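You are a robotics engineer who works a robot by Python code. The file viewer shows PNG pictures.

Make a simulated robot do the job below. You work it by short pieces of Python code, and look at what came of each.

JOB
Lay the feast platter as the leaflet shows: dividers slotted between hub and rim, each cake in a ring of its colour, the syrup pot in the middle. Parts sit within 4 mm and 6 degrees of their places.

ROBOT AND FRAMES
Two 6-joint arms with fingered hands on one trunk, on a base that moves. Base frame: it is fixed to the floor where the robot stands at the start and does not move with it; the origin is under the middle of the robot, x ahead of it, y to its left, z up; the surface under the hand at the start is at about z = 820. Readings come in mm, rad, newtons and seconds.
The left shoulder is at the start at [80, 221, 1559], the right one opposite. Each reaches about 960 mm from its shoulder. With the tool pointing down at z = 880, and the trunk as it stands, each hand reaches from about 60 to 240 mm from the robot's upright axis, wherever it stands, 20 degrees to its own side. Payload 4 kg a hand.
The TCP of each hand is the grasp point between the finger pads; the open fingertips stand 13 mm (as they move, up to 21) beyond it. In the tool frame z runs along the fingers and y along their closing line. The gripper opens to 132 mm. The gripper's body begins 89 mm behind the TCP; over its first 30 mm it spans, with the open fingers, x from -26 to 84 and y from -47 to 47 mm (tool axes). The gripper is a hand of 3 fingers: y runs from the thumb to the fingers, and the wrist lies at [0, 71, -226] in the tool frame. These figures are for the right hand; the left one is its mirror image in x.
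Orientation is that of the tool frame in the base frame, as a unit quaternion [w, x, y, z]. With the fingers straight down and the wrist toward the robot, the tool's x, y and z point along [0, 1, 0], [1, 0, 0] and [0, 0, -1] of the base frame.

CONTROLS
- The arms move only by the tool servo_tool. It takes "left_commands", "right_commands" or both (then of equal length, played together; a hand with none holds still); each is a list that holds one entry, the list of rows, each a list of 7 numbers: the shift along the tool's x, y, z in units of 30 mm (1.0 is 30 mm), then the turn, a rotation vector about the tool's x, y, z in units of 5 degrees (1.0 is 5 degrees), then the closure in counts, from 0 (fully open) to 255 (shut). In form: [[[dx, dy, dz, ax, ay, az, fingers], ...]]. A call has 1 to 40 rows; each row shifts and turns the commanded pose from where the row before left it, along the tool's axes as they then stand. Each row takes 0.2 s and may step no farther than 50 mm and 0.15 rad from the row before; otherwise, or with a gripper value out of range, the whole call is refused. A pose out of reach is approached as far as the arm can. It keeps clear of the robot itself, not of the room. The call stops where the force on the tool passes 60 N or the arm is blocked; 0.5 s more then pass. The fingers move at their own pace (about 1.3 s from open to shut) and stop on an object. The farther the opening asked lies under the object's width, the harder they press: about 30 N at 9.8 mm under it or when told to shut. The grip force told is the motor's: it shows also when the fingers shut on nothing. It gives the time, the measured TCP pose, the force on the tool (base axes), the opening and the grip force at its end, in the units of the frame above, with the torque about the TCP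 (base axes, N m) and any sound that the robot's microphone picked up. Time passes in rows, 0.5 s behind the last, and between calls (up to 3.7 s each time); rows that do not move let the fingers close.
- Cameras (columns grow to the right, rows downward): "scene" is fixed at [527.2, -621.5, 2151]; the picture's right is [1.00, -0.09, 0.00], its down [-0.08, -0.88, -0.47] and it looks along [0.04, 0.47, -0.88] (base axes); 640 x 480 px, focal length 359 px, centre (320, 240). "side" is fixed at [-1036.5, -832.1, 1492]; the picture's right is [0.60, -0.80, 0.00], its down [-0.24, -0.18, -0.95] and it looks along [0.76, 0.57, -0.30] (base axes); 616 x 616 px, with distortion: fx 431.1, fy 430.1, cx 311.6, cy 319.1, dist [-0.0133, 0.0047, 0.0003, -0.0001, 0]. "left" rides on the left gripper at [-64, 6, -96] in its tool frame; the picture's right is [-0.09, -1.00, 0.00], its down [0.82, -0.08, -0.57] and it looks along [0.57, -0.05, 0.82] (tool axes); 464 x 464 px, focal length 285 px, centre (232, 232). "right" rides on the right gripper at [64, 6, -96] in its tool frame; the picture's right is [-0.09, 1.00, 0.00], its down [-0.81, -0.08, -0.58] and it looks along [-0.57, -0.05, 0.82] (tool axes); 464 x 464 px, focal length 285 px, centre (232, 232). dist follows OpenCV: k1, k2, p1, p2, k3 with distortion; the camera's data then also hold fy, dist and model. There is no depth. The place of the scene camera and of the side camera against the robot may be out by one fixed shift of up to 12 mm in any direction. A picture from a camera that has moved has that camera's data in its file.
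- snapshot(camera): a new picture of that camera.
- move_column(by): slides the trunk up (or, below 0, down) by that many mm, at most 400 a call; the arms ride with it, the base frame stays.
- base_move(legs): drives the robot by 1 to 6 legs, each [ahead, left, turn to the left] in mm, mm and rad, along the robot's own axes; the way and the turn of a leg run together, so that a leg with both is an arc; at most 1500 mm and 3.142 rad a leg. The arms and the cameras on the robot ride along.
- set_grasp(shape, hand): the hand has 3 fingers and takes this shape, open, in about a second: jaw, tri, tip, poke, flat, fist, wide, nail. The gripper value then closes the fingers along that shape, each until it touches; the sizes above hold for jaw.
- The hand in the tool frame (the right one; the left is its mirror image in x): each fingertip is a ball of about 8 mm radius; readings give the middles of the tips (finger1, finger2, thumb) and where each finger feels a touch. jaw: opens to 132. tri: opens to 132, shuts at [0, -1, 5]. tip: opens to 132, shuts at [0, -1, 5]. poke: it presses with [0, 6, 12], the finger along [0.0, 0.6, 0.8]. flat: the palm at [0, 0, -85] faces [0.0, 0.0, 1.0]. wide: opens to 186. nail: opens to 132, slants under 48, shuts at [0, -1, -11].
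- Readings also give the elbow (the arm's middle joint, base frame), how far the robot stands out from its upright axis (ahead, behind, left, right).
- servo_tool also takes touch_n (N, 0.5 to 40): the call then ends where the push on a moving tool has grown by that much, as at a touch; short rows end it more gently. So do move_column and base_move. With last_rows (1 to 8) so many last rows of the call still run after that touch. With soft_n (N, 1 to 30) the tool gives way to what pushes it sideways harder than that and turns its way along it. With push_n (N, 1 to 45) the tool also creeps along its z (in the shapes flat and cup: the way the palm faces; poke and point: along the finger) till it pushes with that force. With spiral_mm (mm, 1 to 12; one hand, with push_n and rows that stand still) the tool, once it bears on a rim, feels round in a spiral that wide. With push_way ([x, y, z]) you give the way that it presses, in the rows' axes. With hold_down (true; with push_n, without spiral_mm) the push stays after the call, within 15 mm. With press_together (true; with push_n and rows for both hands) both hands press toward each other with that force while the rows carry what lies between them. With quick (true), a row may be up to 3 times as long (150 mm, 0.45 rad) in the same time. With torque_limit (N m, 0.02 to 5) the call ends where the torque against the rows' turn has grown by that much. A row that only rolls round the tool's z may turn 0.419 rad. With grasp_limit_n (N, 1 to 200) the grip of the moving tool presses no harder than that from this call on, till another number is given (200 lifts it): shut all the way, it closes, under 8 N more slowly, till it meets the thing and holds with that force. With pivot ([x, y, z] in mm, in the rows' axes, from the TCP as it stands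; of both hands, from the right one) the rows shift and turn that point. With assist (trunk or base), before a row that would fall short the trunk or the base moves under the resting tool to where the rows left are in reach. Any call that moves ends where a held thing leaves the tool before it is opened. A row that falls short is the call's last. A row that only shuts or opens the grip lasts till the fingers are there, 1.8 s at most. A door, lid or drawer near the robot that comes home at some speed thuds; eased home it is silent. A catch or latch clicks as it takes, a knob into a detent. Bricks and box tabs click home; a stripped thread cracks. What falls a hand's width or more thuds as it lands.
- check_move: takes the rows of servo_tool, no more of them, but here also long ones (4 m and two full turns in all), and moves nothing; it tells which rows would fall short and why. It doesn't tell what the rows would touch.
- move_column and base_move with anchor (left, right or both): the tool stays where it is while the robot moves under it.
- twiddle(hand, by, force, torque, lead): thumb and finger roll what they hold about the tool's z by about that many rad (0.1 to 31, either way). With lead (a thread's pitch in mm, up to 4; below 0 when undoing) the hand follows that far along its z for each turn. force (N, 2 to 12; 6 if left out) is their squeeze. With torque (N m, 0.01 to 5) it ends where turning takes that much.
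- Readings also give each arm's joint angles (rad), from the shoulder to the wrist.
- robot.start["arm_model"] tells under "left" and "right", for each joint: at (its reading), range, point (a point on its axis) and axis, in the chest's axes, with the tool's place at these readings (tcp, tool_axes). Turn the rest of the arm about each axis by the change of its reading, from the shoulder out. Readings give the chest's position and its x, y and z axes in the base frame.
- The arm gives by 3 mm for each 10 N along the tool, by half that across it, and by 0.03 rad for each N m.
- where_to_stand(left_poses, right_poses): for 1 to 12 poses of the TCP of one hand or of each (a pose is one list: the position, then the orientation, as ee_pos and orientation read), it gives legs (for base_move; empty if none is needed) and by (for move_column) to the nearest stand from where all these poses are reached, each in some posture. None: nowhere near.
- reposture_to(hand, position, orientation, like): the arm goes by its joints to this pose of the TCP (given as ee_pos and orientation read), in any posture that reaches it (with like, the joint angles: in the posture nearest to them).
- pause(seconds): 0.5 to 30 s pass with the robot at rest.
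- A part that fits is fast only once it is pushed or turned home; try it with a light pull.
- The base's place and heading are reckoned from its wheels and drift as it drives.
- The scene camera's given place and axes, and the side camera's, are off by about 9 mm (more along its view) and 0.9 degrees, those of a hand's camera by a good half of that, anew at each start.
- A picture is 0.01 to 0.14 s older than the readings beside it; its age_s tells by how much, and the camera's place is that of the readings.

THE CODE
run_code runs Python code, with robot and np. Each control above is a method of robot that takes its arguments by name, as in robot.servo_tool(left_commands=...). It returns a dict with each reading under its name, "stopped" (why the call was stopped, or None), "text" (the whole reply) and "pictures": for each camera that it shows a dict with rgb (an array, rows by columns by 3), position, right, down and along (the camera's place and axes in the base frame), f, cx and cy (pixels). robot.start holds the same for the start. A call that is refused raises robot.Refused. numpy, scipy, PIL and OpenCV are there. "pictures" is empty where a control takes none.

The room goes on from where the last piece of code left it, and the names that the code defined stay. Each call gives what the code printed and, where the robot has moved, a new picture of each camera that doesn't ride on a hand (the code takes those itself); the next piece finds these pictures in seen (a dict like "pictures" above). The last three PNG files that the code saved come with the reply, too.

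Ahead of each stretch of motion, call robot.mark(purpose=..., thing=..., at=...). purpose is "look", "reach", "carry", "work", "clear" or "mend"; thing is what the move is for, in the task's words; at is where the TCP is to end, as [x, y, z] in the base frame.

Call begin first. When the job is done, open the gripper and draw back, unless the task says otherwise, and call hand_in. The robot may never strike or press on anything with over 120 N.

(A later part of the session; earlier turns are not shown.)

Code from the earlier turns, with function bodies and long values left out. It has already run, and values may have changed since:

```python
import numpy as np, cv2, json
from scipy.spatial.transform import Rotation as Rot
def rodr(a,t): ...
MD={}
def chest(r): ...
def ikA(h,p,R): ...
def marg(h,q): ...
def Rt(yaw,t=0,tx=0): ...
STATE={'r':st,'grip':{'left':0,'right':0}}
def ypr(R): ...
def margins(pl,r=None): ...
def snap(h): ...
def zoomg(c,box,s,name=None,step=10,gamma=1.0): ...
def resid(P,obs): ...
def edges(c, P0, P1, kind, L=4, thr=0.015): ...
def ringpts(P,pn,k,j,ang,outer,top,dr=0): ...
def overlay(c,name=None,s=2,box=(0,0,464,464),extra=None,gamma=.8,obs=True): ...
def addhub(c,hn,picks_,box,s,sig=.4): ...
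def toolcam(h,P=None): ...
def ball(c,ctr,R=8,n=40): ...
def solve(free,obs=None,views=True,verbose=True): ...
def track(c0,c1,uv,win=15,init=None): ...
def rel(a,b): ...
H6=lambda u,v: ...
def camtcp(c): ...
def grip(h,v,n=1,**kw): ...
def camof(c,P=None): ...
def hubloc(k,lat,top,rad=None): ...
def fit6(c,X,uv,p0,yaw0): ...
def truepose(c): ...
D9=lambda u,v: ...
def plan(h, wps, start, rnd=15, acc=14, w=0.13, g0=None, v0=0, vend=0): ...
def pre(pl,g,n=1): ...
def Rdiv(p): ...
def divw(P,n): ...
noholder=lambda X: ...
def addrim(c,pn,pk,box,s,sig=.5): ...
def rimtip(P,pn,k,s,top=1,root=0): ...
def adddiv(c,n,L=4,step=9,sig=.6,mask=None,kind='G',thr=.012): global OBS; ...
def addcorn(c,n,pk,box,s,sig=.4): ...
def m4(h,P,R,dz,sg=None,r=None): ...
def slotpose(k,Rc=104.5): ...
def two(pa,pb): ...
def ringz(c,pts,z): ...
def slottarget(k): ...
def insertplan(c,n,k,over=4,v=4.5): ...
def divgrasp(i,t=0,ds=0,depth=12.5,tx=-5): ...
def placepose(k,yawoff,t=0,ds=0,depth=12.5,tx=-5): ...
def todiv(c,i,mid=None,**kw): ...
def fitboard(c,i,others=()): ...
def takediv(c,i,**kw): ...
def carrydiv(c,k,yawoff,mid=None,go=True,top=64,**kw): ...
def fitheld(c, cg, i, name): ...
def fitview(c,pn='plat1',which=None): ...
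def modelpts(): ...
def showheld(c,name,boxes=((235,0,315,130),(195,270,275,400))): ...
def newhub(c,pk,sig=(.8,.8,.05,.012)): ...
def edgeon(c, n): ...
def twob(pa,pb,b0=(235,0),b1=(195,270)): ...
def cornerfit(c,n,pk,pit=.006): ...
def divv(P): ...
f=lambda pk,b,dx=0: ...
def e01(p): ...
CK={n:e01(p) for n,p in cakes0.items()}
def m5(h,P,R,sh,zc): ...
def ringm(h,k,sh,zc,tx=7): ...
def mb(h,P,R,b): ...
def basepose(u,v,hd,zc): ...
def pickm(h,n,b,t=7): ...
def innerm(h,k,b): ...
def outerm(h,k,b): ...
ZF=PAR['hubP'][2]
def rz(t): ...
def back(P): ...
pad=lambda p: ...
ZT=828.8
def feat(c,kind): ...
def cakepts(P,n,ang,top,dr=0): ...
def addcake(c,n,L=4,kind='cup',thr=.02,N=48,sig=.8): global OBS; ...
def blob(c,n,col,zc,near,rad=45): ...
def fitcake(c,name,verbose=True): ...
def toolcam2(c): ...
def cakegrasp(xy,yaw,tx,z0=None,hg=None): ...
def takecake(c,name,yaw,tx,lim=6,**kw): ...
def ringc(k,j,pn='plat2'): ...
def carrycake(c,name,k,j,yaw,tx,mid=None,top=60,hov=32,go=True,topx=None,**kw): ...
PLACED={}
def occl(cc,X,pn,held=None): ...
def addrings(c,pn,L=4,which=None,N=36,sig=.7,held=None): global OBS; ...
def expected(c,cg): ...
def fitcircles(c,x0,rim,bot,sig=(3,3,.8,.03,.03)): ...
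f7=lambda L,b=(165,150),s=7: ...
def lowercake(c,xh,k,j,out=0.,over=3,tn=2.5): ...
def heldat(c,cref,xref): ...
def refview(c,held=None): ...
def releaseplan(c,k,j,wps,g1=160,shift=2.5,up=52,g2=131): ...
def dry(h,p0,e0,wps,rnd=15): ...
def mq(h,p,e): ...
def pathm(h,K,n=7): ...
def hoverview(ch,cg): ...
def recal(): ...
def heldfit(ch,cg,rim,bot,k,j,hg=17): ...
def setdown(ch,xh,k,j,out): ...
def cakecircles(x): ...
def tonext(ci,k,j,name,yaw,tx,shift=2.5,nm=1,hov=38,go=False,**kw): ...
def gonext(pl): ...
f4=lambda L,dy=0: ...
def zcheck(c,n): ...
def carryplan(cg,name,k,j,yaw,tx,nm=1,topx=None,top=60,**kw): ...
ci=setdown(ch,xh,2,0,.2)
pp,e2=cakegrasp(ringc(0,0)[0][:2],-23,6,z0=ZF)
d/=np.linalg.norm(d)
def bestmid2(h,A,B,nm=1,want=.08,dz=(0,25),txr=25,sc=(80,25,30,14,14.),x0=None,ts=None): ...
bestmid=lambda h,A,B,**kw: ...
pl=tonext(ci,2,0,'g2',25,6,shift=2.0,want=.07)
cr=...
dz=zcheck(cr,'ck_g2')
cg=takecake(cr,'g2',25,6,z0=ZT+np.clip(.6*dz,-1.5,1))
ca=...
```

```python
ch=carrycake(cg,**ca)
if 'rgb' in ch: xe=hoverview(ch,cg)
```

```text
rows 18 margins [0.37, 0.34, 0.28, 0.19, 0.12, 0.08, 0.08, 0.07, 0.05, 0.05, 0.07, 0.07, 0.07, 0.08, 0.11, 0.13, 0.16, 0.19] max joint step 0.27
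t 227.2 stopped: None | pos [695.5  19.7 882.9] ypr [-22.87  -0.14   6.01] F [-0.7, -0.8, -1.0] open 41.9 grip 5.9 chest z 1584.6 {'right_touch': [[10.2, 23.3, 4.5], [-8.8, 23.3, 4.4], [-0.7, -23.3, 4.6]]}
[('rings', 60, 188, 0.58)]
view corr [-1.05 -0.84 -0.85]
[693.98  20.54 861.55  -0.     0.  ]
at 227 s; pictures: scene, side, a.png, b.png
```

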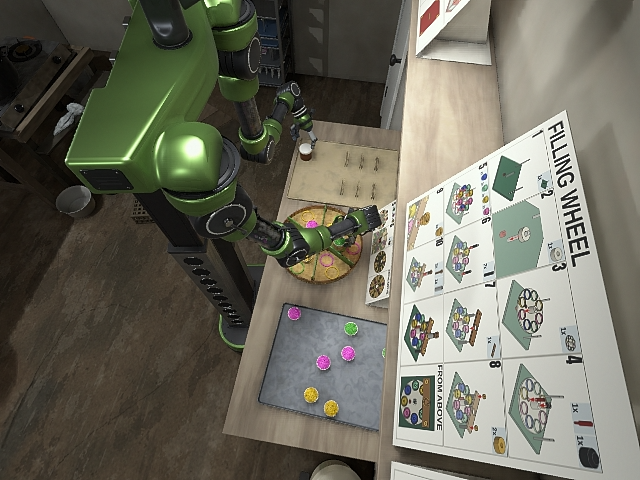

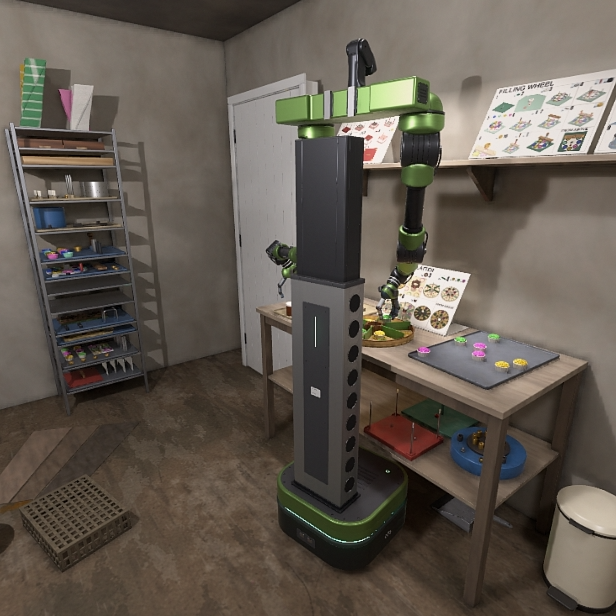

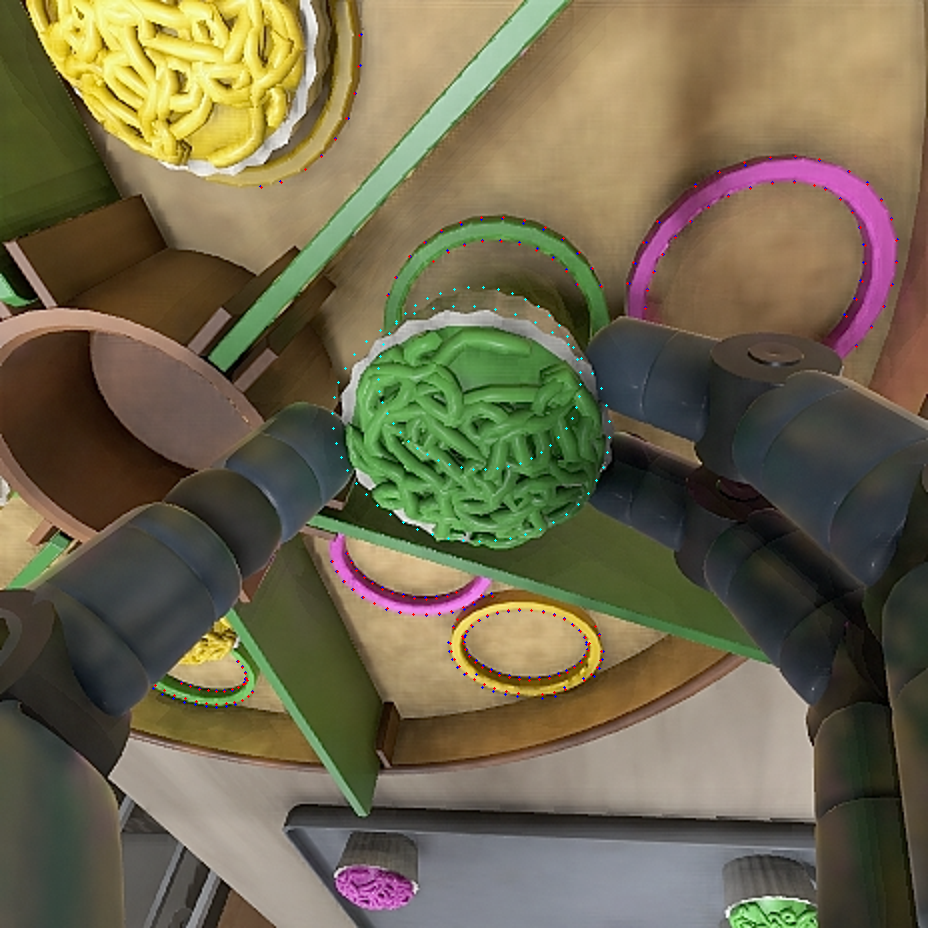

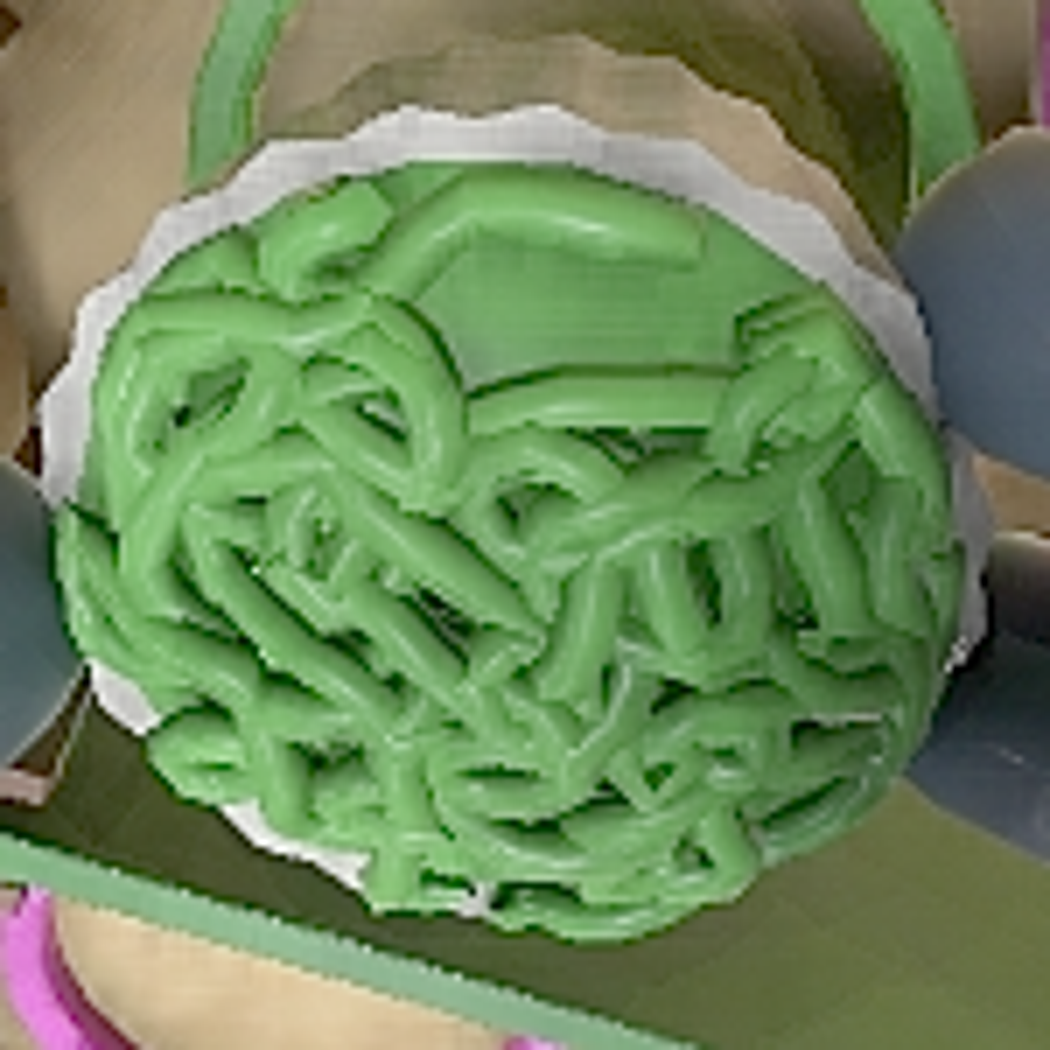

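```python
recal();refview(ch,held=xe)
xh=heldfit(ch,cg,[(162,212),(220,190),(270,143),(345,136),(402,106),(478,118),(552,106),(615,136),(690,143),(740,187),(820,213),(850,262),(910,305),(975,465),(995,520),(985,610),(775,868),(470,915),(340,882),(255,845),(150,738),(95,695),(42,490),(38,405),(82,300)],[(325,100),(380,62),(480,36),(530,42),(580,35),(620,55),(670,57),(760,106),(835,180)],0,0)
if np.linalg.norm((xh[:3]-ringc(0,0)[0])[:2])<5 and np.abs(xh[3:]).max()<.05: ci=setdown(ch,xh,0,0,.1)
```

```text
right [-0.008, 0.0008, -0.001, -0.3493, -0.3144, 14.4735] +- [0.0007, 0.0008, 0.0006, 0.3365, 0.3298, 0.3262]
[('fing', 41, 8, 0.71), ('rings', 48, 204, 0.45), ('rings', 49, 95, 0.67), ('rings', 52, 161, 0.56), ('rings', 53, 73, 0.47), ('rings', 56, 136, 0.49), ('rings', 57, 50, 1.05), ('rings', 60, 188, 0.59)]
[('rings', 60, 186, 0.61)]
view corr [-1.16 -0.74 -0.72]
circle res mm [ 0.1 -0.6  0.3 -0.5  0.4 -0.4  0.4 -0.4  0.3 -0.6  0.4 -0.5  0.2 -0.5  0.  -0.2 -0.1  0.1  0.1  0.3 -1.   0.1 -0.7  0.   0.1 -0.2  0.2  0.2 -0.3
  0.3 -0.4  0.3  0.2  0.1]
exp [693.81  20.46 861.52] fit [694.82  19.63 861.45] off ring [-0.48  0.49 30.71] in tool [-0.61  1.92  4.57] tilt [-0.06 -1.63]
shift [  0.58  -0.52 -30.71]
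rows 10 margins [0.2, 0.22, 0.23, 0.25, 0.26, 0.27, 0.28, 0.29, 0.3, 0.31] max joint step 0.03
t 230.0 stopped: stopped in row 10 (right hand): the force on the tool changed by as much as was asked; the commanded pose now lies on the row's line, as far along as the tool got | pos [694.5  20.1 851.3] ypr [-22.87  -0.04   5.95] F [0.5, 0.1, -0.1] open 41.9 grip 6.0 chest z 1584.5 {'right_touch': [[9.7, 23.2, 5.6], [-8.8, 22.9, 5.1], [-0.4, -22.7, 5.7]]}
left to go [ 0.6  -1.01  0.11] [[12.7, 29.0, 4.8], [-12.3, 27.2, 5.0], [0.2, -28.9, 4.0]]
[('rings', 61, 73, 0.5)]
view corr [-0.23 -0.95 -1.12]
cake [696.54  19.48 831.23  -0.    -0.03] err [1.24 0.34 0.49]
at 230 s; pictures: scene, side, a.png
```

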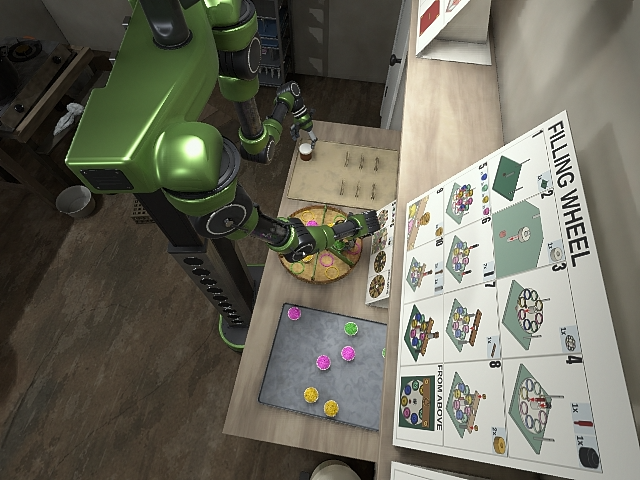

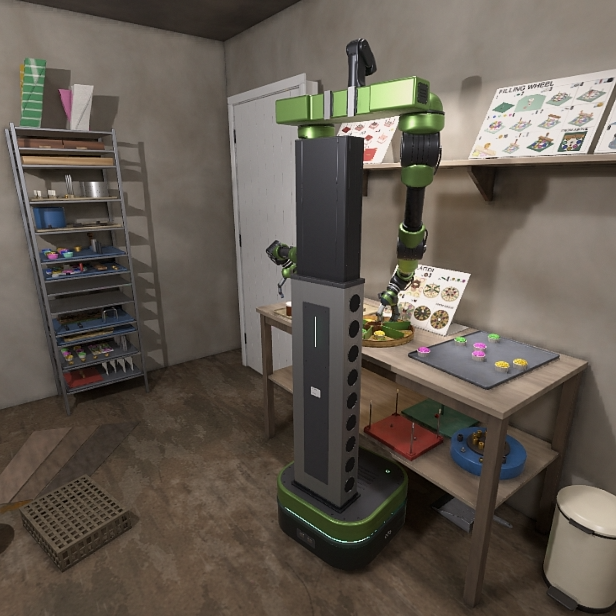

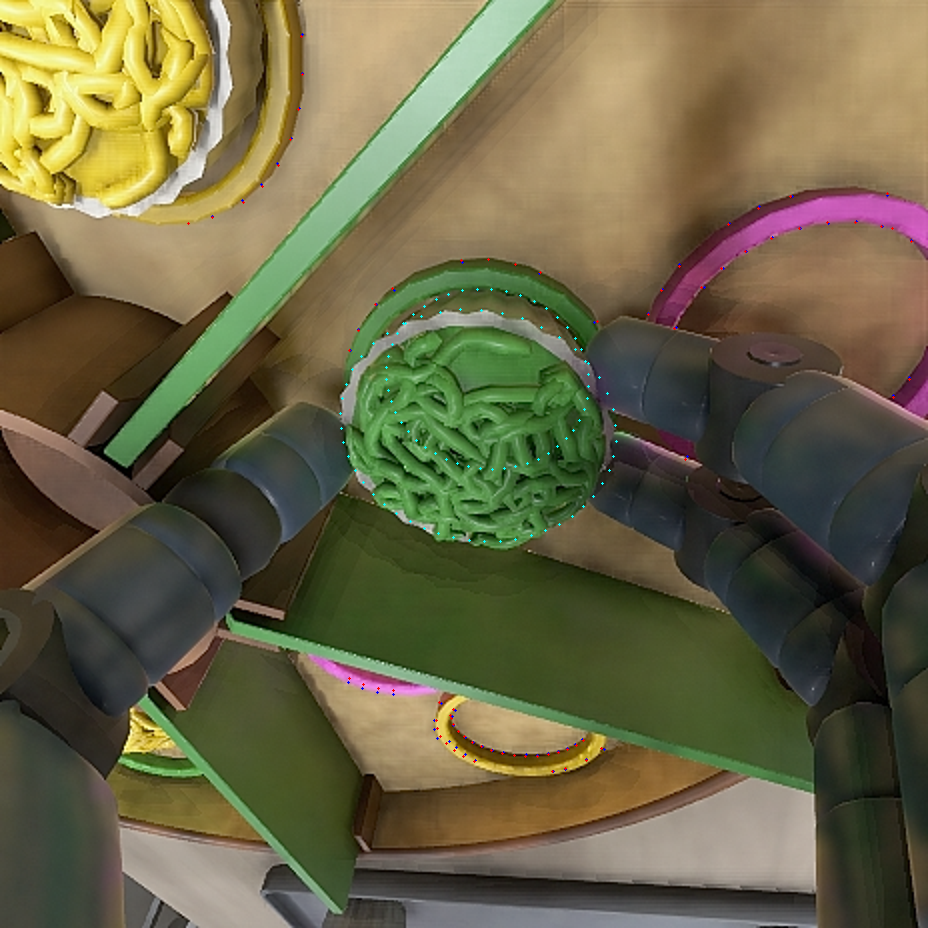

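```python
PLACED[(0,0)]=ringc(0,0)[0]
for n in ('m1','g1'):
    try: print(n,blob(ch,'x',n[0],ZT+21,CK[n],25),CK[n])
    except Exception as ex: print(ex)
ys=list(range(-200,1,10));print('     ',' '.join('%5d'%y for y in ys))
for n,tx in (('m1',6),('m1',0),('m2',6),('m2',0),('m3',0),('g1',0),('g3',0),('y2',0),('y3',0)):
    print(n,tx,' '.join('%5.2f'%min(mq('right',cakegrasp(CK[n],y,tx)[0]+[0,0,z],(y,0,tx))[0] for z in (0,38,50)) for y in ys))
for k,j,tx in [(5,0,6)]+[(k,1,0) for k in range(6)]:
    print(k,j,' ',' '.join('%5.2f'%min(mq('right',cakegrasp(ringc(k,j)[0][:2],y,tx,z0=ZF)[0]+[0,0,z],(y,0,tx))[0] for z in (0,32,58)) for y in ys),round(ringc(k,j)[1]))
```

```text
m1 [ 482.59 -255.14] [ 488.04 -244.86]
g1 None [ 688.78 -323.52]
       -200  -190  -180  -170  -160  -150  -140  -130  -120  -110  -100   -90   -80   -70   -60   -50   -40   -30   -20   -10     0
m1 6  0.31  0.25  0.31  0.34  0.38  0.42  0.46  0.45  0.35  0.27  0.19  0.12  0.06 -0.00 -0.05 -0.09 -0.12 -0.14 -0.15 -0.16 -0.15
m1 0  0.35  0.01  0.35  0.37  0.39  0.42  0.45  0.48  0.50  0.41  0.32  0.25  0.18  0.12  0.07  0.02 -0.01 -0.03 -0.04 -0.05 -0.04
m2 6  0.36  0.67  0.91  0.94  0.84  0.70  0.57  0.45  0.34  0.24  0.15  0.07  0.00 -0.06 -0.10 -0.13 -0.15 -0.15 -0.14 -0.12 -0.08
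m2 0  0.25  0.53  0.77  0.96  0.85  0.73  0.61  0.50  0.39  0.30  0.21  0.13  0.06  0.01 -0.04 -0.07 -0.09 -0.09 -0.08 -0.05 -0.02
m3 0  0.65  0.81  0.83  0.80  0.68  0.56  0.45  0.34  0.25  0.16  0.08  0.02 -0.04 -0.08 -0.10 -0.12 -0.12 -0.10 -0.07 -0.03  0.02
g1 0 -0.07  0.12  0.42  0.68  0.89  0.90  0.78  0.66  0.54  0.43  0.33  0.24  0.16  0.08  0.02 -0.03 -0.07 -0.09 -0.10 -0.10 -0.08
g3 0  0.03  0.33  0.59  0.66  0.61  0.56  0.49  0.40  0.29  0.14 -1.00 -1.00 -1.00 -1.00 -1.00 -1.00 -1.00 -1.00 -1.00 -1.00 -1.00
y2 0  0.68  0.66  0.64  0.59  0.48  0.38  0.28  0.20  0.12  0.05 -0.00 -0.05 -0.07 -0.09 -0.09 -0.08 -0.05 -0.01  0.04  0.10  0.18
y3 0  0.80  0.78  0.77  0.68  0.57  0.47  0.38  0.29  0.22  0.15  0.10  0.05  0.02  0.00 -0.00  0.00  0.02  0.05  0.09  0.14  0.21
5 0    0.79  0.86  0.83  0.73  0.42  0.04  0.11  0.48  0.77  0.84  0.86  0.76  0.62  0.49  0.37  0.26  0.16  0.07 -0.00 -0.07 -0.13 285
0 1    0.81  0.85  0.67  0.43  0.16 -0.13  0.15  0.42  0.66  0.85  0.82  0.77  0.67  0.57  0.47  0.37  0.29  0.21  0.15  0.10  0.06 -15
1 1    0.43  0.51  0.57  0.62  0.59  0.33  0.04 -0.02  0.27  0.54  0.63  0.58  0.52  0.45  0.35  0.23 -1.00 -1.00 -1.00 -1.00 -1.00 45
2 1    0.54  0.55  0.55  0.56  0.58  0.60  0.48  0.21 -0.08  0.10  0.38  0.63  0.81  0.80  0.75  0.70  0.59  0.49  0.40  0.31  0.24 105
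3 1    0.35  0.35  0.35  0.36  0.37  0.40  0.43  0.46  0.17 -0.12  0.20  0.49  0.70  0.73  0.76  0.72  0.60  0.49  0.38  0.28  0.19 165
4 1    0.61  0.63  0.64  0.62  0.60  0.54  0.18 -0.05  0.35  0.59  0.60  0.63  0.66  0.68  0.56  0.44  0.34  0.24  0.15  0.08  0.01 225
5 1    0.83  0.81  0.58  0.31 -0.01  0.07  0.38  0.64  0.82  0.84  0.77  0.65  0.53  0.42  0.32  0.22  0.13  0.06 -0.01 -0.06 -0.10 285
at 230 s; pictures: none, as the robot has not moved
```

```python
for t in (-8,-4,0,4,8):
    o=[]
    for y in (-145,-150,-155,-160,-165):
        vs=[mq('right',ringc(5,1)[0]+[0,0,19+z],(y,t,0)) for z in (0,32,58)]
        o.append((round(float(min(v[0] for v in vs)),2),np.round(vs[0][1][[3,5]],1).tolist()))
    print(t,o)
CK['m1']=np.array([487.,-249.])
pl=tonext(ci,0,0,'m1',-110,6,shift=1.2,want=.1)
if pl['m']>.04: cr=gonext(pl);dz=zcheck(cr,'ck_m1');print(dz)
```

```text
-8 [(0.39, [0.5, 2.5]), (0.26, [0.5, 2.6]), (0.12, [0.4, 2.8]), (-0.04, [0.3, 3.0]), (-0.1, [0.1, -3.1])]
-4 [(0.32, [0.4, 2.6]), (0.17, [0.3, 2.8]), (0.01, [0.2, 2.9]), (-0.13, [0.1, 3.1]), (0.04, [-0.1, -2.9])]
0 [(0.23, [0.3, 2.7]), (0.07, [0.2, 2.9]), (-0.1, [0.0, 3.1]), (-0.01, [-0.1, -3.0]), (0.15, [-0.2, -2.8])]
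4 [(0.13, [0.1, 2.8]), (-0.04, [-0.0, 3.0]), (-0.07, [-0.1, -3.0]), (0.09, [-0.3, -2.8]), (0.25, [-0.4, -2.7])]
8 [(0.0, [-0.0, 3.0]), (-0.12, [-0.2, -3.1]), (0.04, [-0.3, -2.9]), (0.19, [-0.4, -2.7]), (0.33, [-0.5, -2.6])]
min margin 0.12 offsets [[0.0, 0.0, 0.0, 0.0, 0.0]]
rows 21 margins [0.29, 0.29, 0.27, 0.25, 0.23, 0.18, 0.13, 0.14, 0.16, 0.2, 0.25, 0.29, 0.33, 0.37, 0.4, 0.41, 0.4, 0.37, 0.33, 0.3, 0.28] max joint step 0.19
t 234.5 stopped: None | pos [ 532.8 -191.   902.6] ypr [-95.27  -0.17   6.19] F [0.1, 0.9, 0.1] open 63.8 grip 0.0 chest z 1583.1 {}
ck_m1 [511.2155, -257.2335, 828.7951, -0.0, 0.0] +- [0.2964, 0.2177, 0.0996, 0.0001, 0.0001]
[('ck_m1', 62, 9, 0.66)]
m1 blob [ 510.5  -257.49] fit [ 511.22 -257.23] was [ 487. -249.]
-0.8451941364032791
at 235 s; pictures: scene, side, a.png
```

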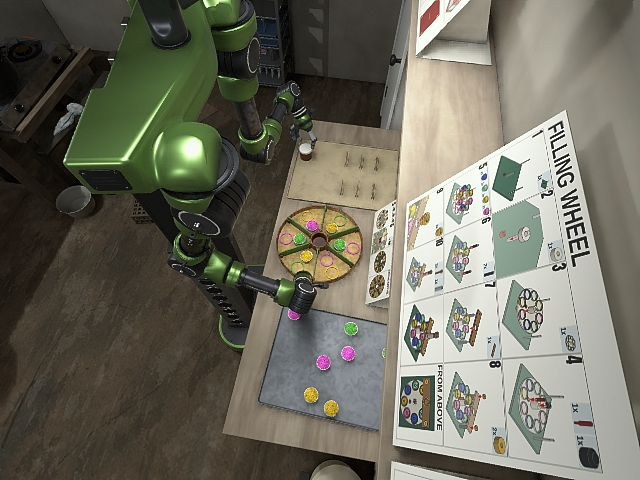

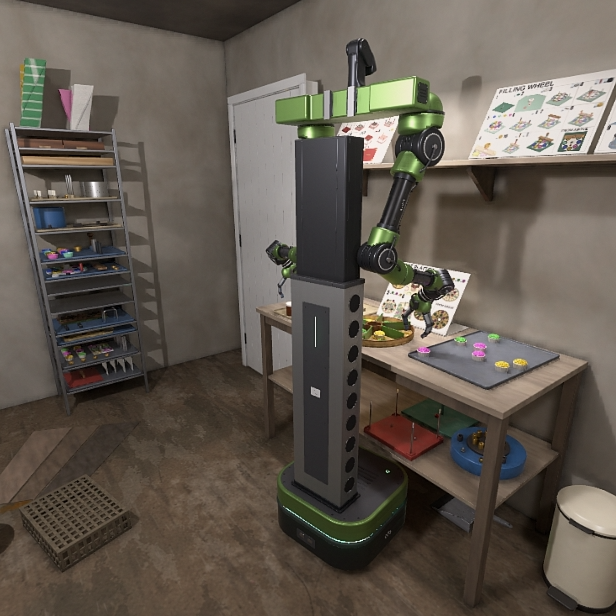

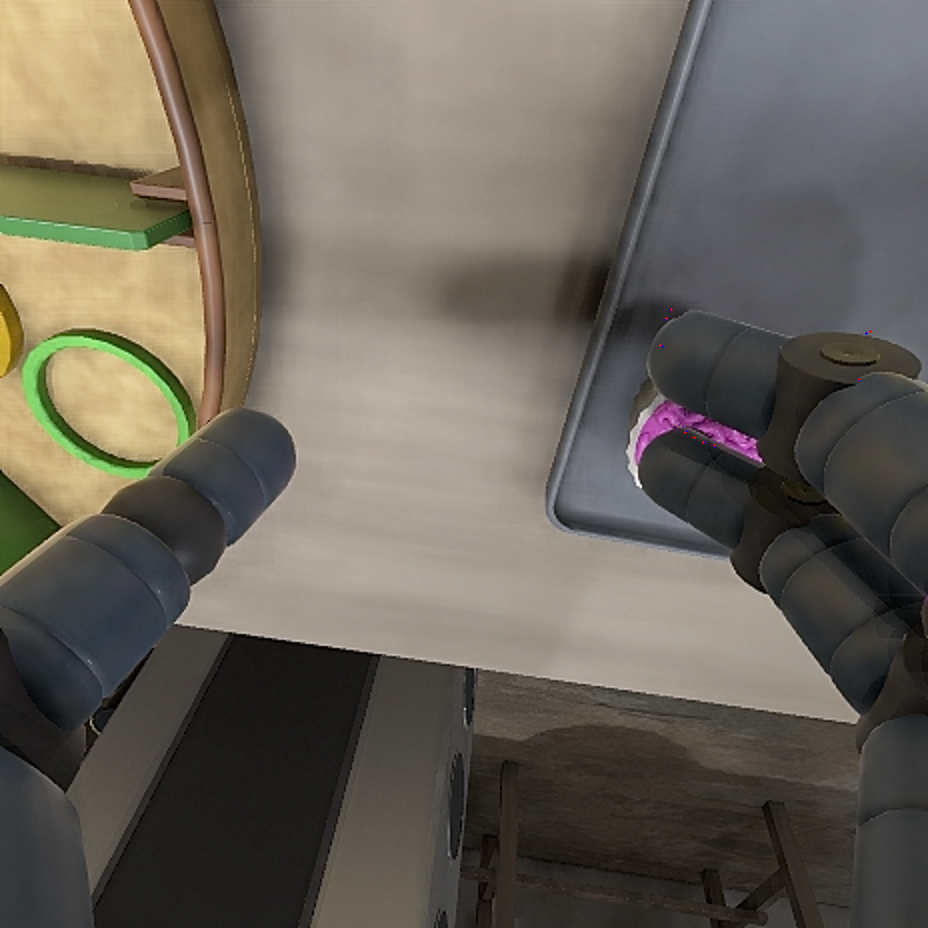

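```python
print(STATE['r']['text'])
CK['m1']=np.array([487.,-249.])
for p,R in pl['poses'][-8:]: print(p,ypr(R),mq('right',p,ypr(R))[1])
```

```text
time_s: 234.5
left_ee_pos: [600.3, 508.0, 936.3]
left_orientation: [0.0, -0.382, 0.924, -0.003]
left_wrist_force: [1.0, 0.0, -0.5]
left_ft_torque: [0.0, -0.01, 0.01]
left_opening: 77.8
left_grasp_force: 0.0
left_shape: jaw
left_fingertips: [[-11.7, 46.1, 5.8], [11.5, 45.6, 5.0], [-0.7, -48.0, 4.2]]
left_joint angles: [1.276, -0.028, 0.0, 1.574, 0.66, -1.81, 1.241]
left_elbow: [423.4, 244.9, 1208.6]
right_ee_pos: [532.8, -191.0, 902.6]
right_orientation: [-0.054, 0.997, -0.046, 0.001]
right_wrist_force: [0.1, 0.9, 0.1]
right_ft_torque: [-0.01, 0.0, 0.0]
right_opening: 63.8
right_grasp_force: 0.0
right_shape: jaw
right_fingertips: [[11.7, 39.6, 5.2], [-12.1, 39.4, 5.5], [-0.4, -41.2, 3.8]]
right_joint angles: [0.295, -0.534, 0.0, 1.852, 0.764, -1.599, 1.19]
right_elbow: [224.9, -165.2, 1242.9]
right hand out of reach, approached as far as the arm can: row 17 (row 17: the arm would meet the robot's body; short by 10.0 mm and 0.052 rad)
right joints allow a turn about the tool's z of: [0.0, -1.047]
trunk travel left (down, up): [-836.0, 4.0]
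robot x, y, heading: [310.6, 2.4, -0.089]
stands out: [326.0, 290.0, 633.0, 331.0]
chest position: [313.2, 4.3, 1583.1]
chest axes: [[0.9961, -0.0884, -0.0006], [0.0884, 0.9961, -0.0008], [0.0006, 0.0007, 1.0]]
[ 579.77 -130.02  904.44] [-74.62  -0.02   5.98] [-0.09 -0.35  1.75  0.77 -1.64  1.26]
[ 562.23 -152.42  904.21] [-82.34  -0.01   5.98] [ 0.03 -0.43  1.79  0.77 -1.61  1.25]
[ 544.69 -174.81  903.98] [-90.07  -0.01   5.99] [ 0.18 -0.49  1.83  0.77 -1.6   1.23]
[ 527.15 -197.21  903.75] [-97.79  -0.01   5.99] [ 0.35 -0.54  1.86  0.76 -1.61  1.18]
[ 511.51 -217.18  903.55] [-104.68   -0.      6.  ] [ 0.54 -0.58  1.87  0.74 -1.64  1.12]
[ 500.48 -231.26  902.33] [-109.15   -0.      6.  ] [ 0.69 -0.59  1.88  0.71 -1.67  1.06]
[ 492.01 -242.21  894.27] [-110.   -0.    6.] [ 0.79 -0.58  1.85  0.68 -1.71  0.99]
[ 487.21 -248.41  888.39] [-110.   -0.    6.] [ 0.84 -0.57  1.82  0.66 -1.73  0.94]
at 235 s; pictures: none, as the robot has not moved
```

```python
STATE['yaw_right']=-95.3
def chk(pl):
    r=robot.check_move(**{pl['h']+'_commands':[pl['rows']]});t=r['text'];print('check:',t[:600]);return r
def chkposes(h,L,c):
    p,R=truepose(c);rows=[]
    for q,e in L:
        Rn=Rt(*e);rows.append([*map(float,R.T@(q-p)/30),*map(float,np.degrees(Rot.from_matrix(R.T@Rn).as_rotvec())/5),131.]);p,R=q,Rn
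    r=robot.check_move(**{h+'_commands':[rows]});print(r['text'][:900]);return r
def pk(n,y,tx):
    g,e=cakegrasp(CK[n],y,tx);return [(g+[0,0,50],e),(g,e),(g+[0,0,50],e)]
def pc(k,j,y,tx):
    g,e=cakegrasp(ringc(k,j)[0][:2],y,tx,z0=ZF);return [(g+[0,0,56],e),(g,e),(g+[0,0,56],e)]
r=chkposes('right',pk('m2',-110,6)+pc(5,0,-80,6)+pk('m3',-115,0)+pc(3,1,-90,0)+pk('g1',-95,0)+pc(1,1,-65,0),cr);print(r.keys())
r=chkposes('right',pk('g3',-130,0)+pc(4,1,-50,0)+pk('y2',-130,0)+pc(2,1,-15,0),cr)
```

```text
right hand would fall short: row 1, 2, 3, 4, 10, 11, 12, 13 (row 1: the arm would meet the robot's body; short by 253.0 mm and 0.244 rad; another posture of the arm reaches the last pose; with assist the robot looks for a place from which the rows are in reach)
right fingertips at the last pose, as now bent (base frame): [[744.0, 110.0, 898.0], [722.0, 100.0, 898.0], [699.0, 179.0, 899.0]]
dict_keys(['stopped', 'text', 'right hand would fall short', 'right fingertips at the last pose, as now bent (base frame)', 'pictures'])
right hand would fall short: row 7, 8, 9, 10 (row 7: the arm would meet the robot's body; short by 311.0 mm and 0.908 rad; another posture of the arm reaches the last pose; with assist the robot looks for a place from which the rows are in reach)
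right fingertips at the last pose, as now bent (base frame): [[621.0, 180.0, 898.0], [615.0, 156.0, 898.0], [540.0, 189.0, 899.0]]
at 235 s; pictures: scene, side
```

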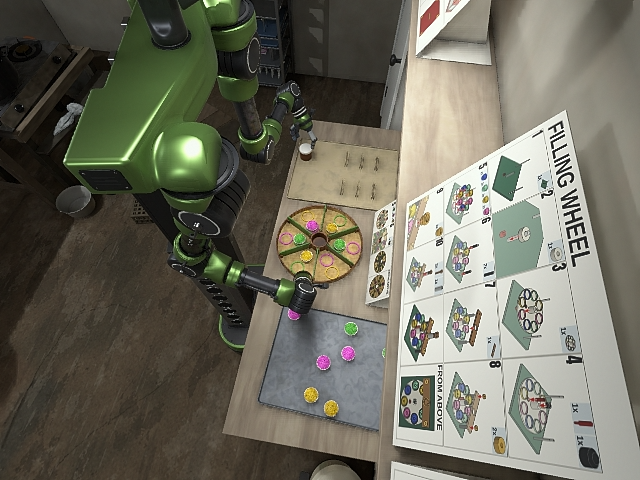

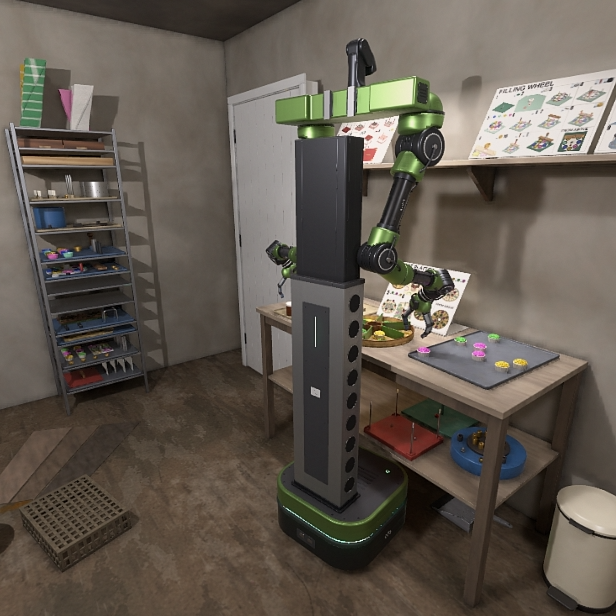

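```python
import re
def elb(h,q):
    p0,R0,axs,pts=MD[h]['z'];return pts[1]+rodr(axs[0],q[0])@rodr(axs[1],q[1])@(pts[2]-pts[1])
cp_,cR=chest(STATE['r']);q=np.array(STATE['r']['right_joint angles'])[[0,1,3,4,5,6]];print(cp_+cR@elb('right',q),elb('right',q),q)
def probe(pre_,T,n=30):
    L=[np.array(k,float) for k in pre_];A=L[-1];T=np.array(T,float);L+=[A+(T-A)*t for t in np.linspace(0,1,n+1)[1:]]
    p,R=truepose(cr);rows=[]
    for k in L:
        Rn=Rt(*k[3:]);rows.append([*map(float,R.T@(k[:3]-p)/30),*map(float,np.degrees(Rot.from_matrix(R.T@Rn).as_rotvec())/5),131.]);p,R=k[:3],Rn
    t=robot.check_move(right_commands=[rows])['text'];m=re.search(r'\(row (\d+): ([^;]*); short by ([\d.]+)',t)
    Q=[mq('right',k[:3],k[3:])[1] for k in L];E=np.array([elb('right',q) if q is not None else [np.nan]*3 for q in Q])
    if not m: i=np.nanargmax(E[len(pre_):,1]-.5*E[len(pre_):,0])+len(pre_);print('ok   ',T,'worst elbow',E[i].round(0),Q[i][:3]);return
    i=int(m.group(1))-1;print('fails',T,'row',i,m.group(2),m.group(3),'elbow',E[i-1].round(0),E[i].round(0),Q[i][:3])
S=[[600,-110,905,-65,0,6],[680,-150,905,-80,0,6]]
for T in ([667,-410,900,-110,0,6],[667,-410,850,-140,0,6],[576,-430,900,-115,0,0],[576,-430,850,-140,0,0],[523,-533,900,-130,0,0],[523,-533,850,-150,0,0],[584,-581,900,-130,0,0],[487,-249,850,-90,0,0],[487,-249,900,-110,0,6],[480,79,905,-90,0,0],[480,79,850,-75,0,0],[516,-58,905,-50,0,0],[516,-58,850,-57,0,0],[470,-150,905,-60,0,0],[440,-100,905,-80,0,0],[560,-300,905,-110,0,0],[480,-430,905,-130,0,0]): probe(S,T)
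```

```text
[ 222.7  -162.13 1241.21] [ -75.25 -173.52 -342.07] [ 0.29 -0.53  1.85  0.76 -1.6   1.19]
ok    [ 667. -410.  900. -110.    0.    6.] worst elbow [  67. -218. -376.] [ 0.17 -0.13  1.55]
ok    [ 667. -410.  850. -140.    0.    6.] worst elbow [  59. -214. -376.] [ 0.32 -0.15  1.51]
ok    [ 576. -430.  900. -115.    0.    0.] worst elbow [  41. -197. -374.] [ 0.56 -0.21  1.64]
ok    [ 576. -430.  850. -140.    0.    0.] worst elbow [  34. -190. -373.] [ 0.61 -0.24  1.57]
ok    [ 523. -533.  900. -130.    0.    0.] worst elbow [  37. -194. -374.] [ 0.58 -0.22  1.65]
ok    [ 523. -533.  850. -150.    0.    0.] worst elbow [  36. -189. -373.] [ 0.64 -0.23  1.59]
ok    [ 584. -581.  900. -130.    0.    0.] worst elbow [  55. -210. -376.] [ 0.4  -0.16  1.59]
fails [ 487. -249.  850.  -90.    0.    0.] row 25 the arm would meet the robot's body 8.0 elbow [ -44. -174. -354.] [ -46. -169. -353.] [ 0.39 -0.46  1.7 ]
fails [ 487. -249.  900. -110.    0.    6.] row 21 the arm would meet the robot's body 9.0 elbow [ -48. -173. -353.] [ -51. -167. -351.] [ 0.4  -0.47  1.82]
ok    [480.  79. 905. -90.   0.   0.] worst elbow [  28. -229. -373.] [-0.19 -0.23  1.66]
ok    [480.  79. 850. -75.   0.   0.] worst elbow [  36. -227. -374.] [-0.19 -0.21  1.61]
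ok    [516. -58. 905. -50.   0.   0.] worst elbow [  19. -232. -372.] [-0.21 -0.26  1.69]
ok    [516. -58. 850. -57.   0.   0.] worst elbow [  21. -231. -372.] [-0.21 -0.25  1.61]
ok    [ 470. -150.  905.  -60.    0.    0.] worst elbow [-101. -246. -332.] [-0.15 -0.6   1.91]
ok    [ 440. -100.  905.  -80.    0.    0.] worst elbow [ -53. -242. -353.] [-0.17 -0.46  1.83]
ok    [ 560. -300.  905. -110.    0.    0.] worst elbow [ -13. -155. -360.] [ 0.63 -0.4   1.8 ]
ok    [ 480. -430.  905. -130.    0.    0.] worst elbow [  16. -149. -365.] [ 0.86 -0.35  1.76]
at 235 s; pictures: scene, side
```

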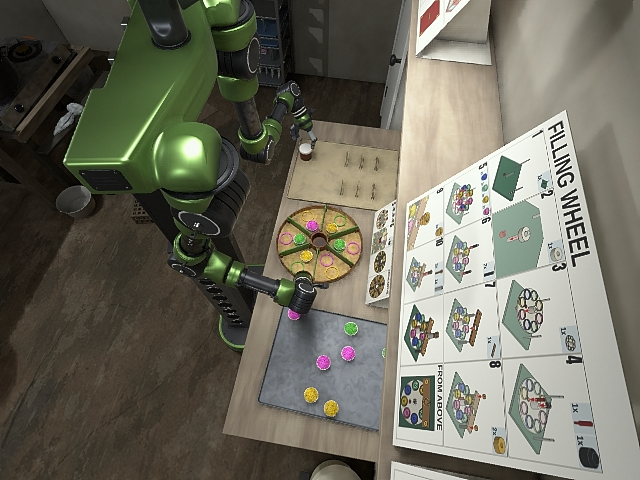

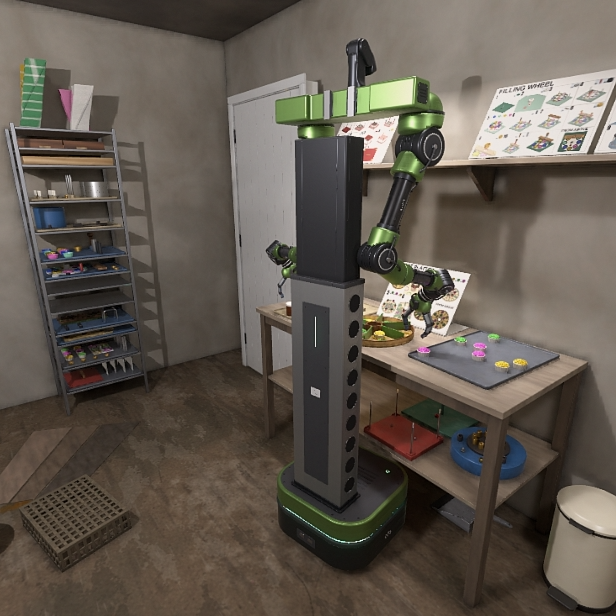

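```python
def mq(h,p,e):
    cp_,cR=chest(STATE['r']);qs,D=ikA(h,cR.T@(p-cp_),cR.T@Rt(*e))
    if not qs: return (-1,None)
    q=qs[0];E=elb(h,q);cl=(np.hypot(max(E[0]+70,0),max(abs(E[1])-80,0))-93)/130
    return (min(marg(h,q),q[2]-.3,cl),q)
_marg0=margins
def margins(pl,r=None):
    m=_marg0(pl,r);t=robot.check_move(**{pl['h']+'_commands':[pl['rows']]})['text']
    if 'fall short' in t and 'would fall short' in t: print('CHECK:',t[:300]);return min(m,-.01)
    return m
for n in ('m2','m3','g1'): CK[n]=CK[n]+[0,-4]
g,e=cakegrasp(CK['m2'],-110,6);p0,R0=truepose(cr)
pl=plan('right',[(np.r_[p0[0]+60,p0[1]-25,903],(-97,0,6),None,40),(g+[-6,19,52],e,None,42),(g+[0,0,38],e,None,16)],(p0,R0),rnd=[30,16,0,0])
m=margins(pl);print(m,[round(mq('right',p,ypr(R))[0],2) for p,R in pl['poses']]);pl['at']=g;pl['name']='m2'
if m>.03: cr=gonext(pl);dz=zcheck(cr,'ck_m2');print(dz)
```

```text
rows 10 margins [0.39, 0.38, 0.36, 0.31, 0.27, 0.24, 0.24, 0.24, 0.25, 0.26] max joint step 0.1
0.24 [np.float64(0.03), np.float64(0.09), np.float64(0.21), np.float64(0.31), np.float64(0.27), np.float64(0.24), np.float64(0.24), np.float64(0.24), np.float64(0.25), np.float64(0.26)]
t 237.2 stopped: None | pos [ 666.7 -414.2  887.7] ypr [-109.95    0.1     6.07] F [-1.2, -0.3, -0.1] open 63.8 grip 0.0 chest z 1583.8 {}
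ck_m2 [665.5832, -414.8165, 828.6709, -0.0, -0.0] +- [0.1045, 0.0947, 0.096, 0.0001, 0.0001]
[('ck_m2', 63, 48, 0.75)]
m2 blob [ 665.18 -414.85] fit [ 665.58 -414.82] was [ 666.48 -413.83]
-1.893083757985778
at 237 s; pictures: scene, side, a.png
```

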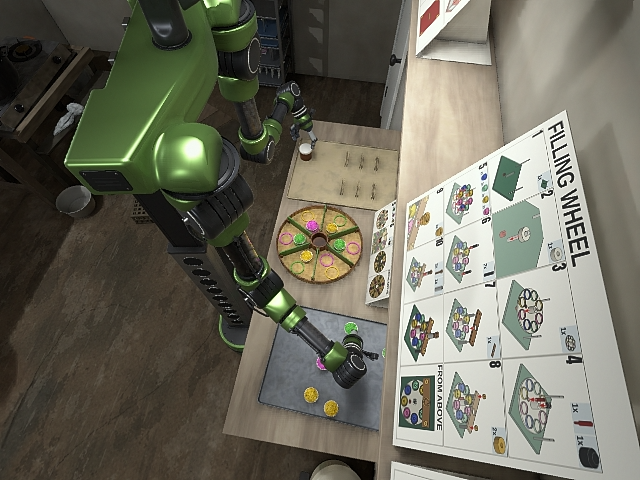

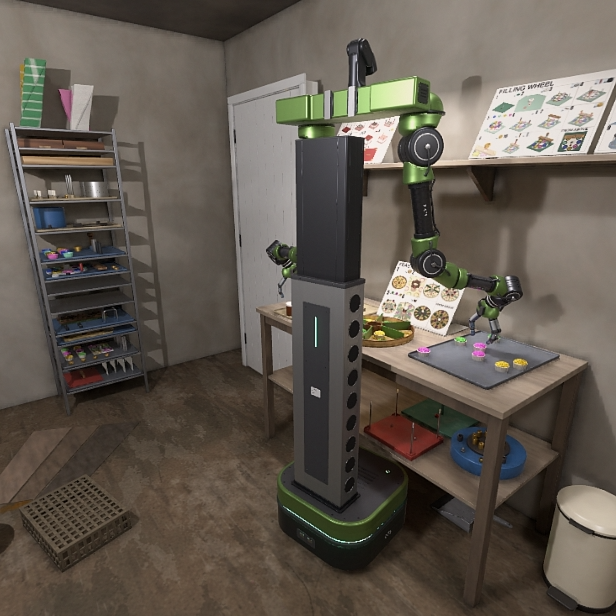

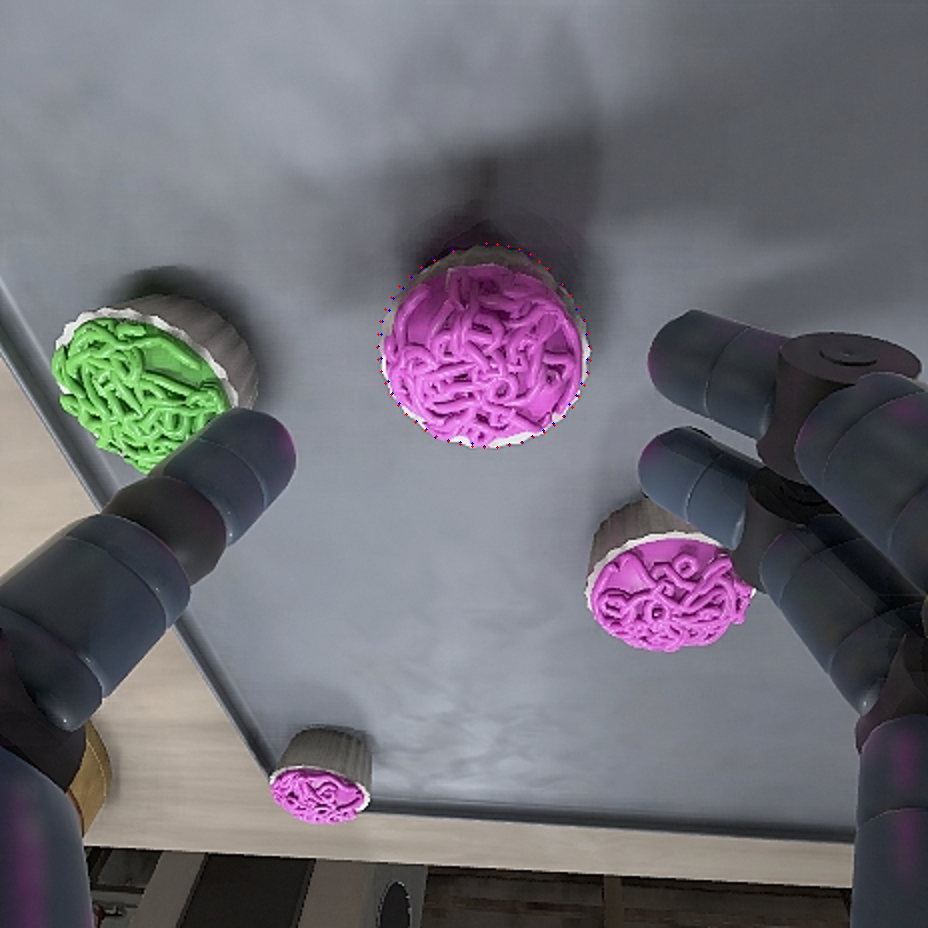

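```python
for n in ('g1','m3','m1'):
    try: fitcake(cr,n,False)
    except Exception as ex: print(n,ex)
cg=takecake(cr,'m2',-110,6,z0=ZT+np.clip(.6*dz,-1.5,1))
if cg is not None:
    zoomg(cg,(165,140,315,290),7,'a.png',gamma=.7)
    ca=carryplan(cg,'m2',5,0,-80,6,want=.1)
```

```text
g1 blob [ 688.59 -328.81] fit [ 688.53 -329.21] was [ 688.78 -327.52]
m3 blob [ 573.74 -435.23] fit [ 573.75 -435.51] was [ 576.01 -433.91]
m1 blob [ 488.21 -248.41] fit [ 486.8  -248.16] was [ 487. -249.]
rows 8 margins [0.28, 0.29, 0.3, 0.31, 0.32, 0.34, 0.35, 0.36] max joint step 0.02
t 239.7 stopped: None | pos [ 664.4 -412.1  849.1] ypr [-109.95    0.1     6.07] F [-0.6, 0.7, -0.2] open 63.8 grip 0.1 chest z 1583.8 {}
t 241.3 stopped: None | pos [ 664.3 -411.9  849.2] ypr [-109.95    0.1     6.07] F [-0.3, 0.6, 0.6] open 42.2 grip 5.6 chest z 1583.8 {'right_touch': [[8.4, 24.8, 5.1], [-10.3, 21.4, 4.9], [0.6, -23.7, 4.4]]}
[[12.0, 29.1, 4.6], [-12.2, 29.3, 5.0], [-0.4, -30.3, 3.3]]
tcp [ 666.99 -412.77  849.06] aim [ 665.8  -414.23  849.25]
touch r,h 23.5 12.6
touch r,h 20.8 13.1
touch r,h 26.5 18.4
min margin 0.25 offsets [[0.0, 0.0, 0.0, 0.0, 0.0]]
rows 15 margins [0.34, 0.32, 0.27, 0.25, 0.26, 0.29, 0.33, 0.38, 0.44, 0.5, 0.55, 0.6, 0.63, 0.66, 0.68] max joint step 0.15
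at 241 s; pictures: scene, side, a.png
```

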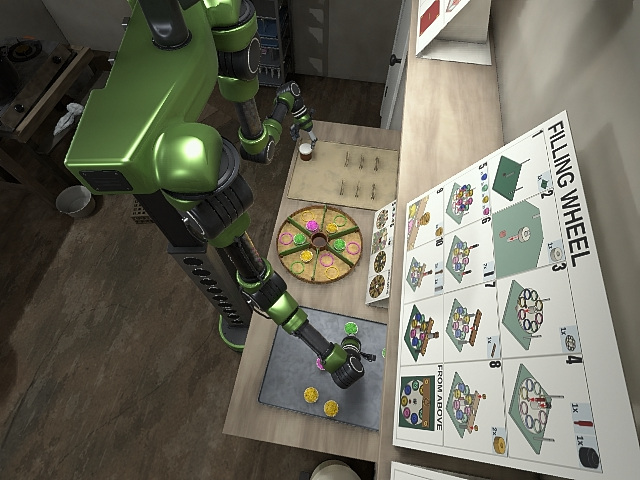

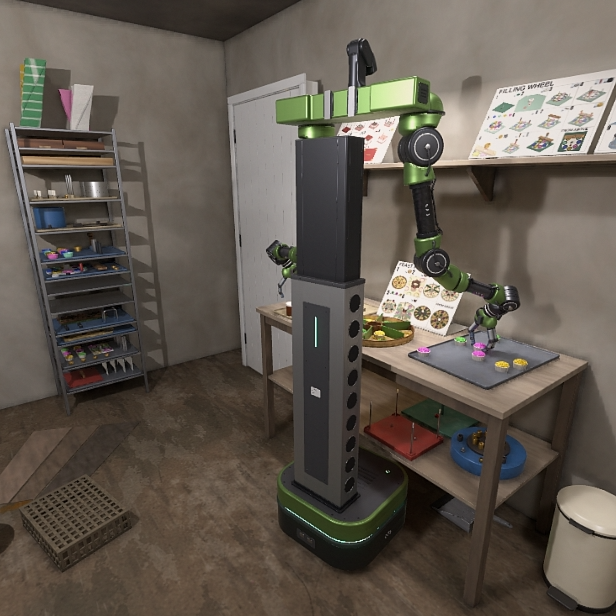

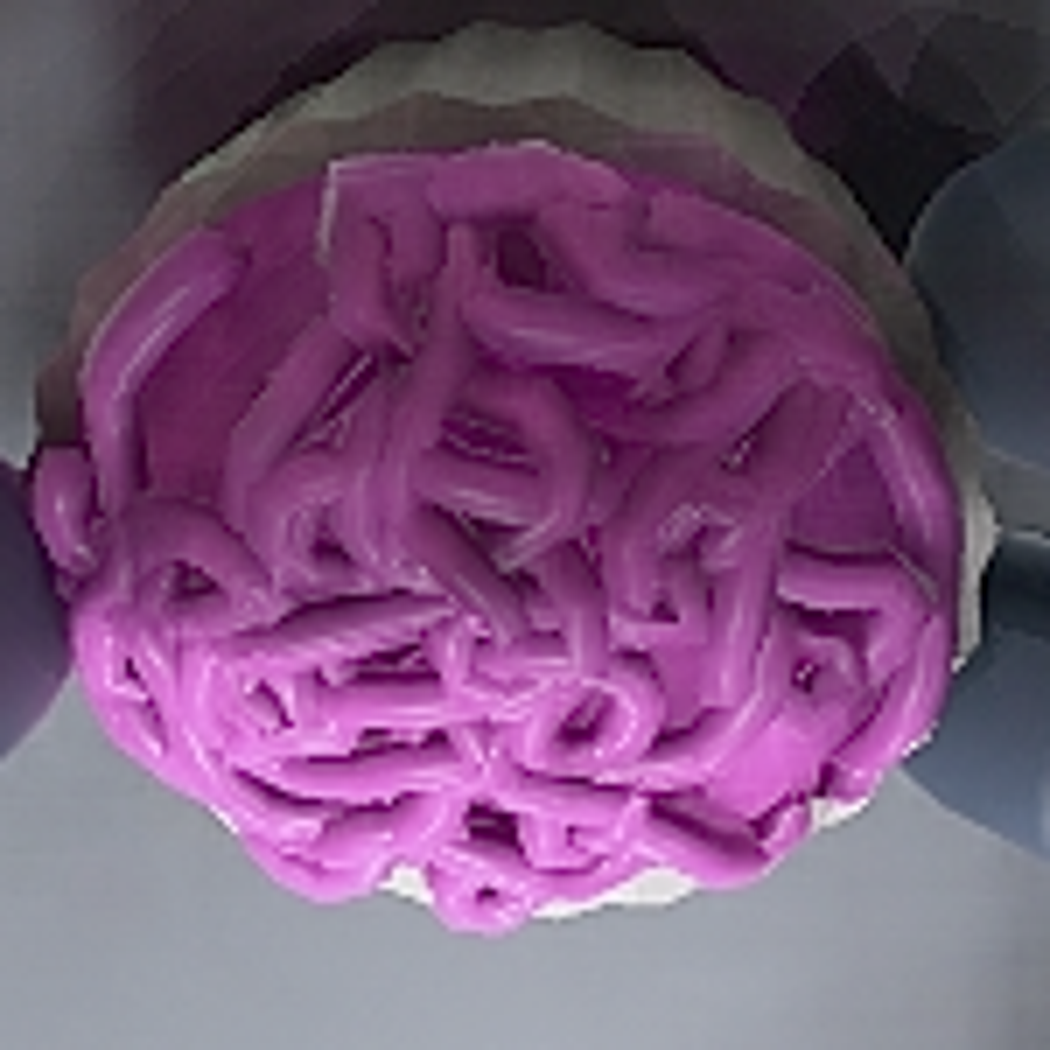

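```python
ch=carrycake(cg,**ca)
if 'rgb' in ch: xe=hoverview(ch,cg)
```

```text
rows 15 margins [0.34, 0.32, 0.27, 0.25, 0.26, 0.29, 0.33, 0.38, 0.44, 0.5, 0.55, 0.6, 0.63, 0.66, 0.68] max joint step 0.15
t 244.8 stopped: None | pos [636.3 -34.5 882.2] ypr [-80.22  -0.2    5.77] F [0.1, 0.2, -0.7] open 41.5 grip 6.4 chest z 1584.9 {'right_touch': [[9.1, 24.1, 5.3], [-9.4, 21.6, 5.0], [0.7, -23.1, 6.3]]}
[('rings', 65, 125, 0.57)]
view corr [-1.3  -0.33  0.99]
[636.37 -36.09 862.49  -0.01   0.  ]
at 245 s; pictures: scene, side, a.png, b.png
```

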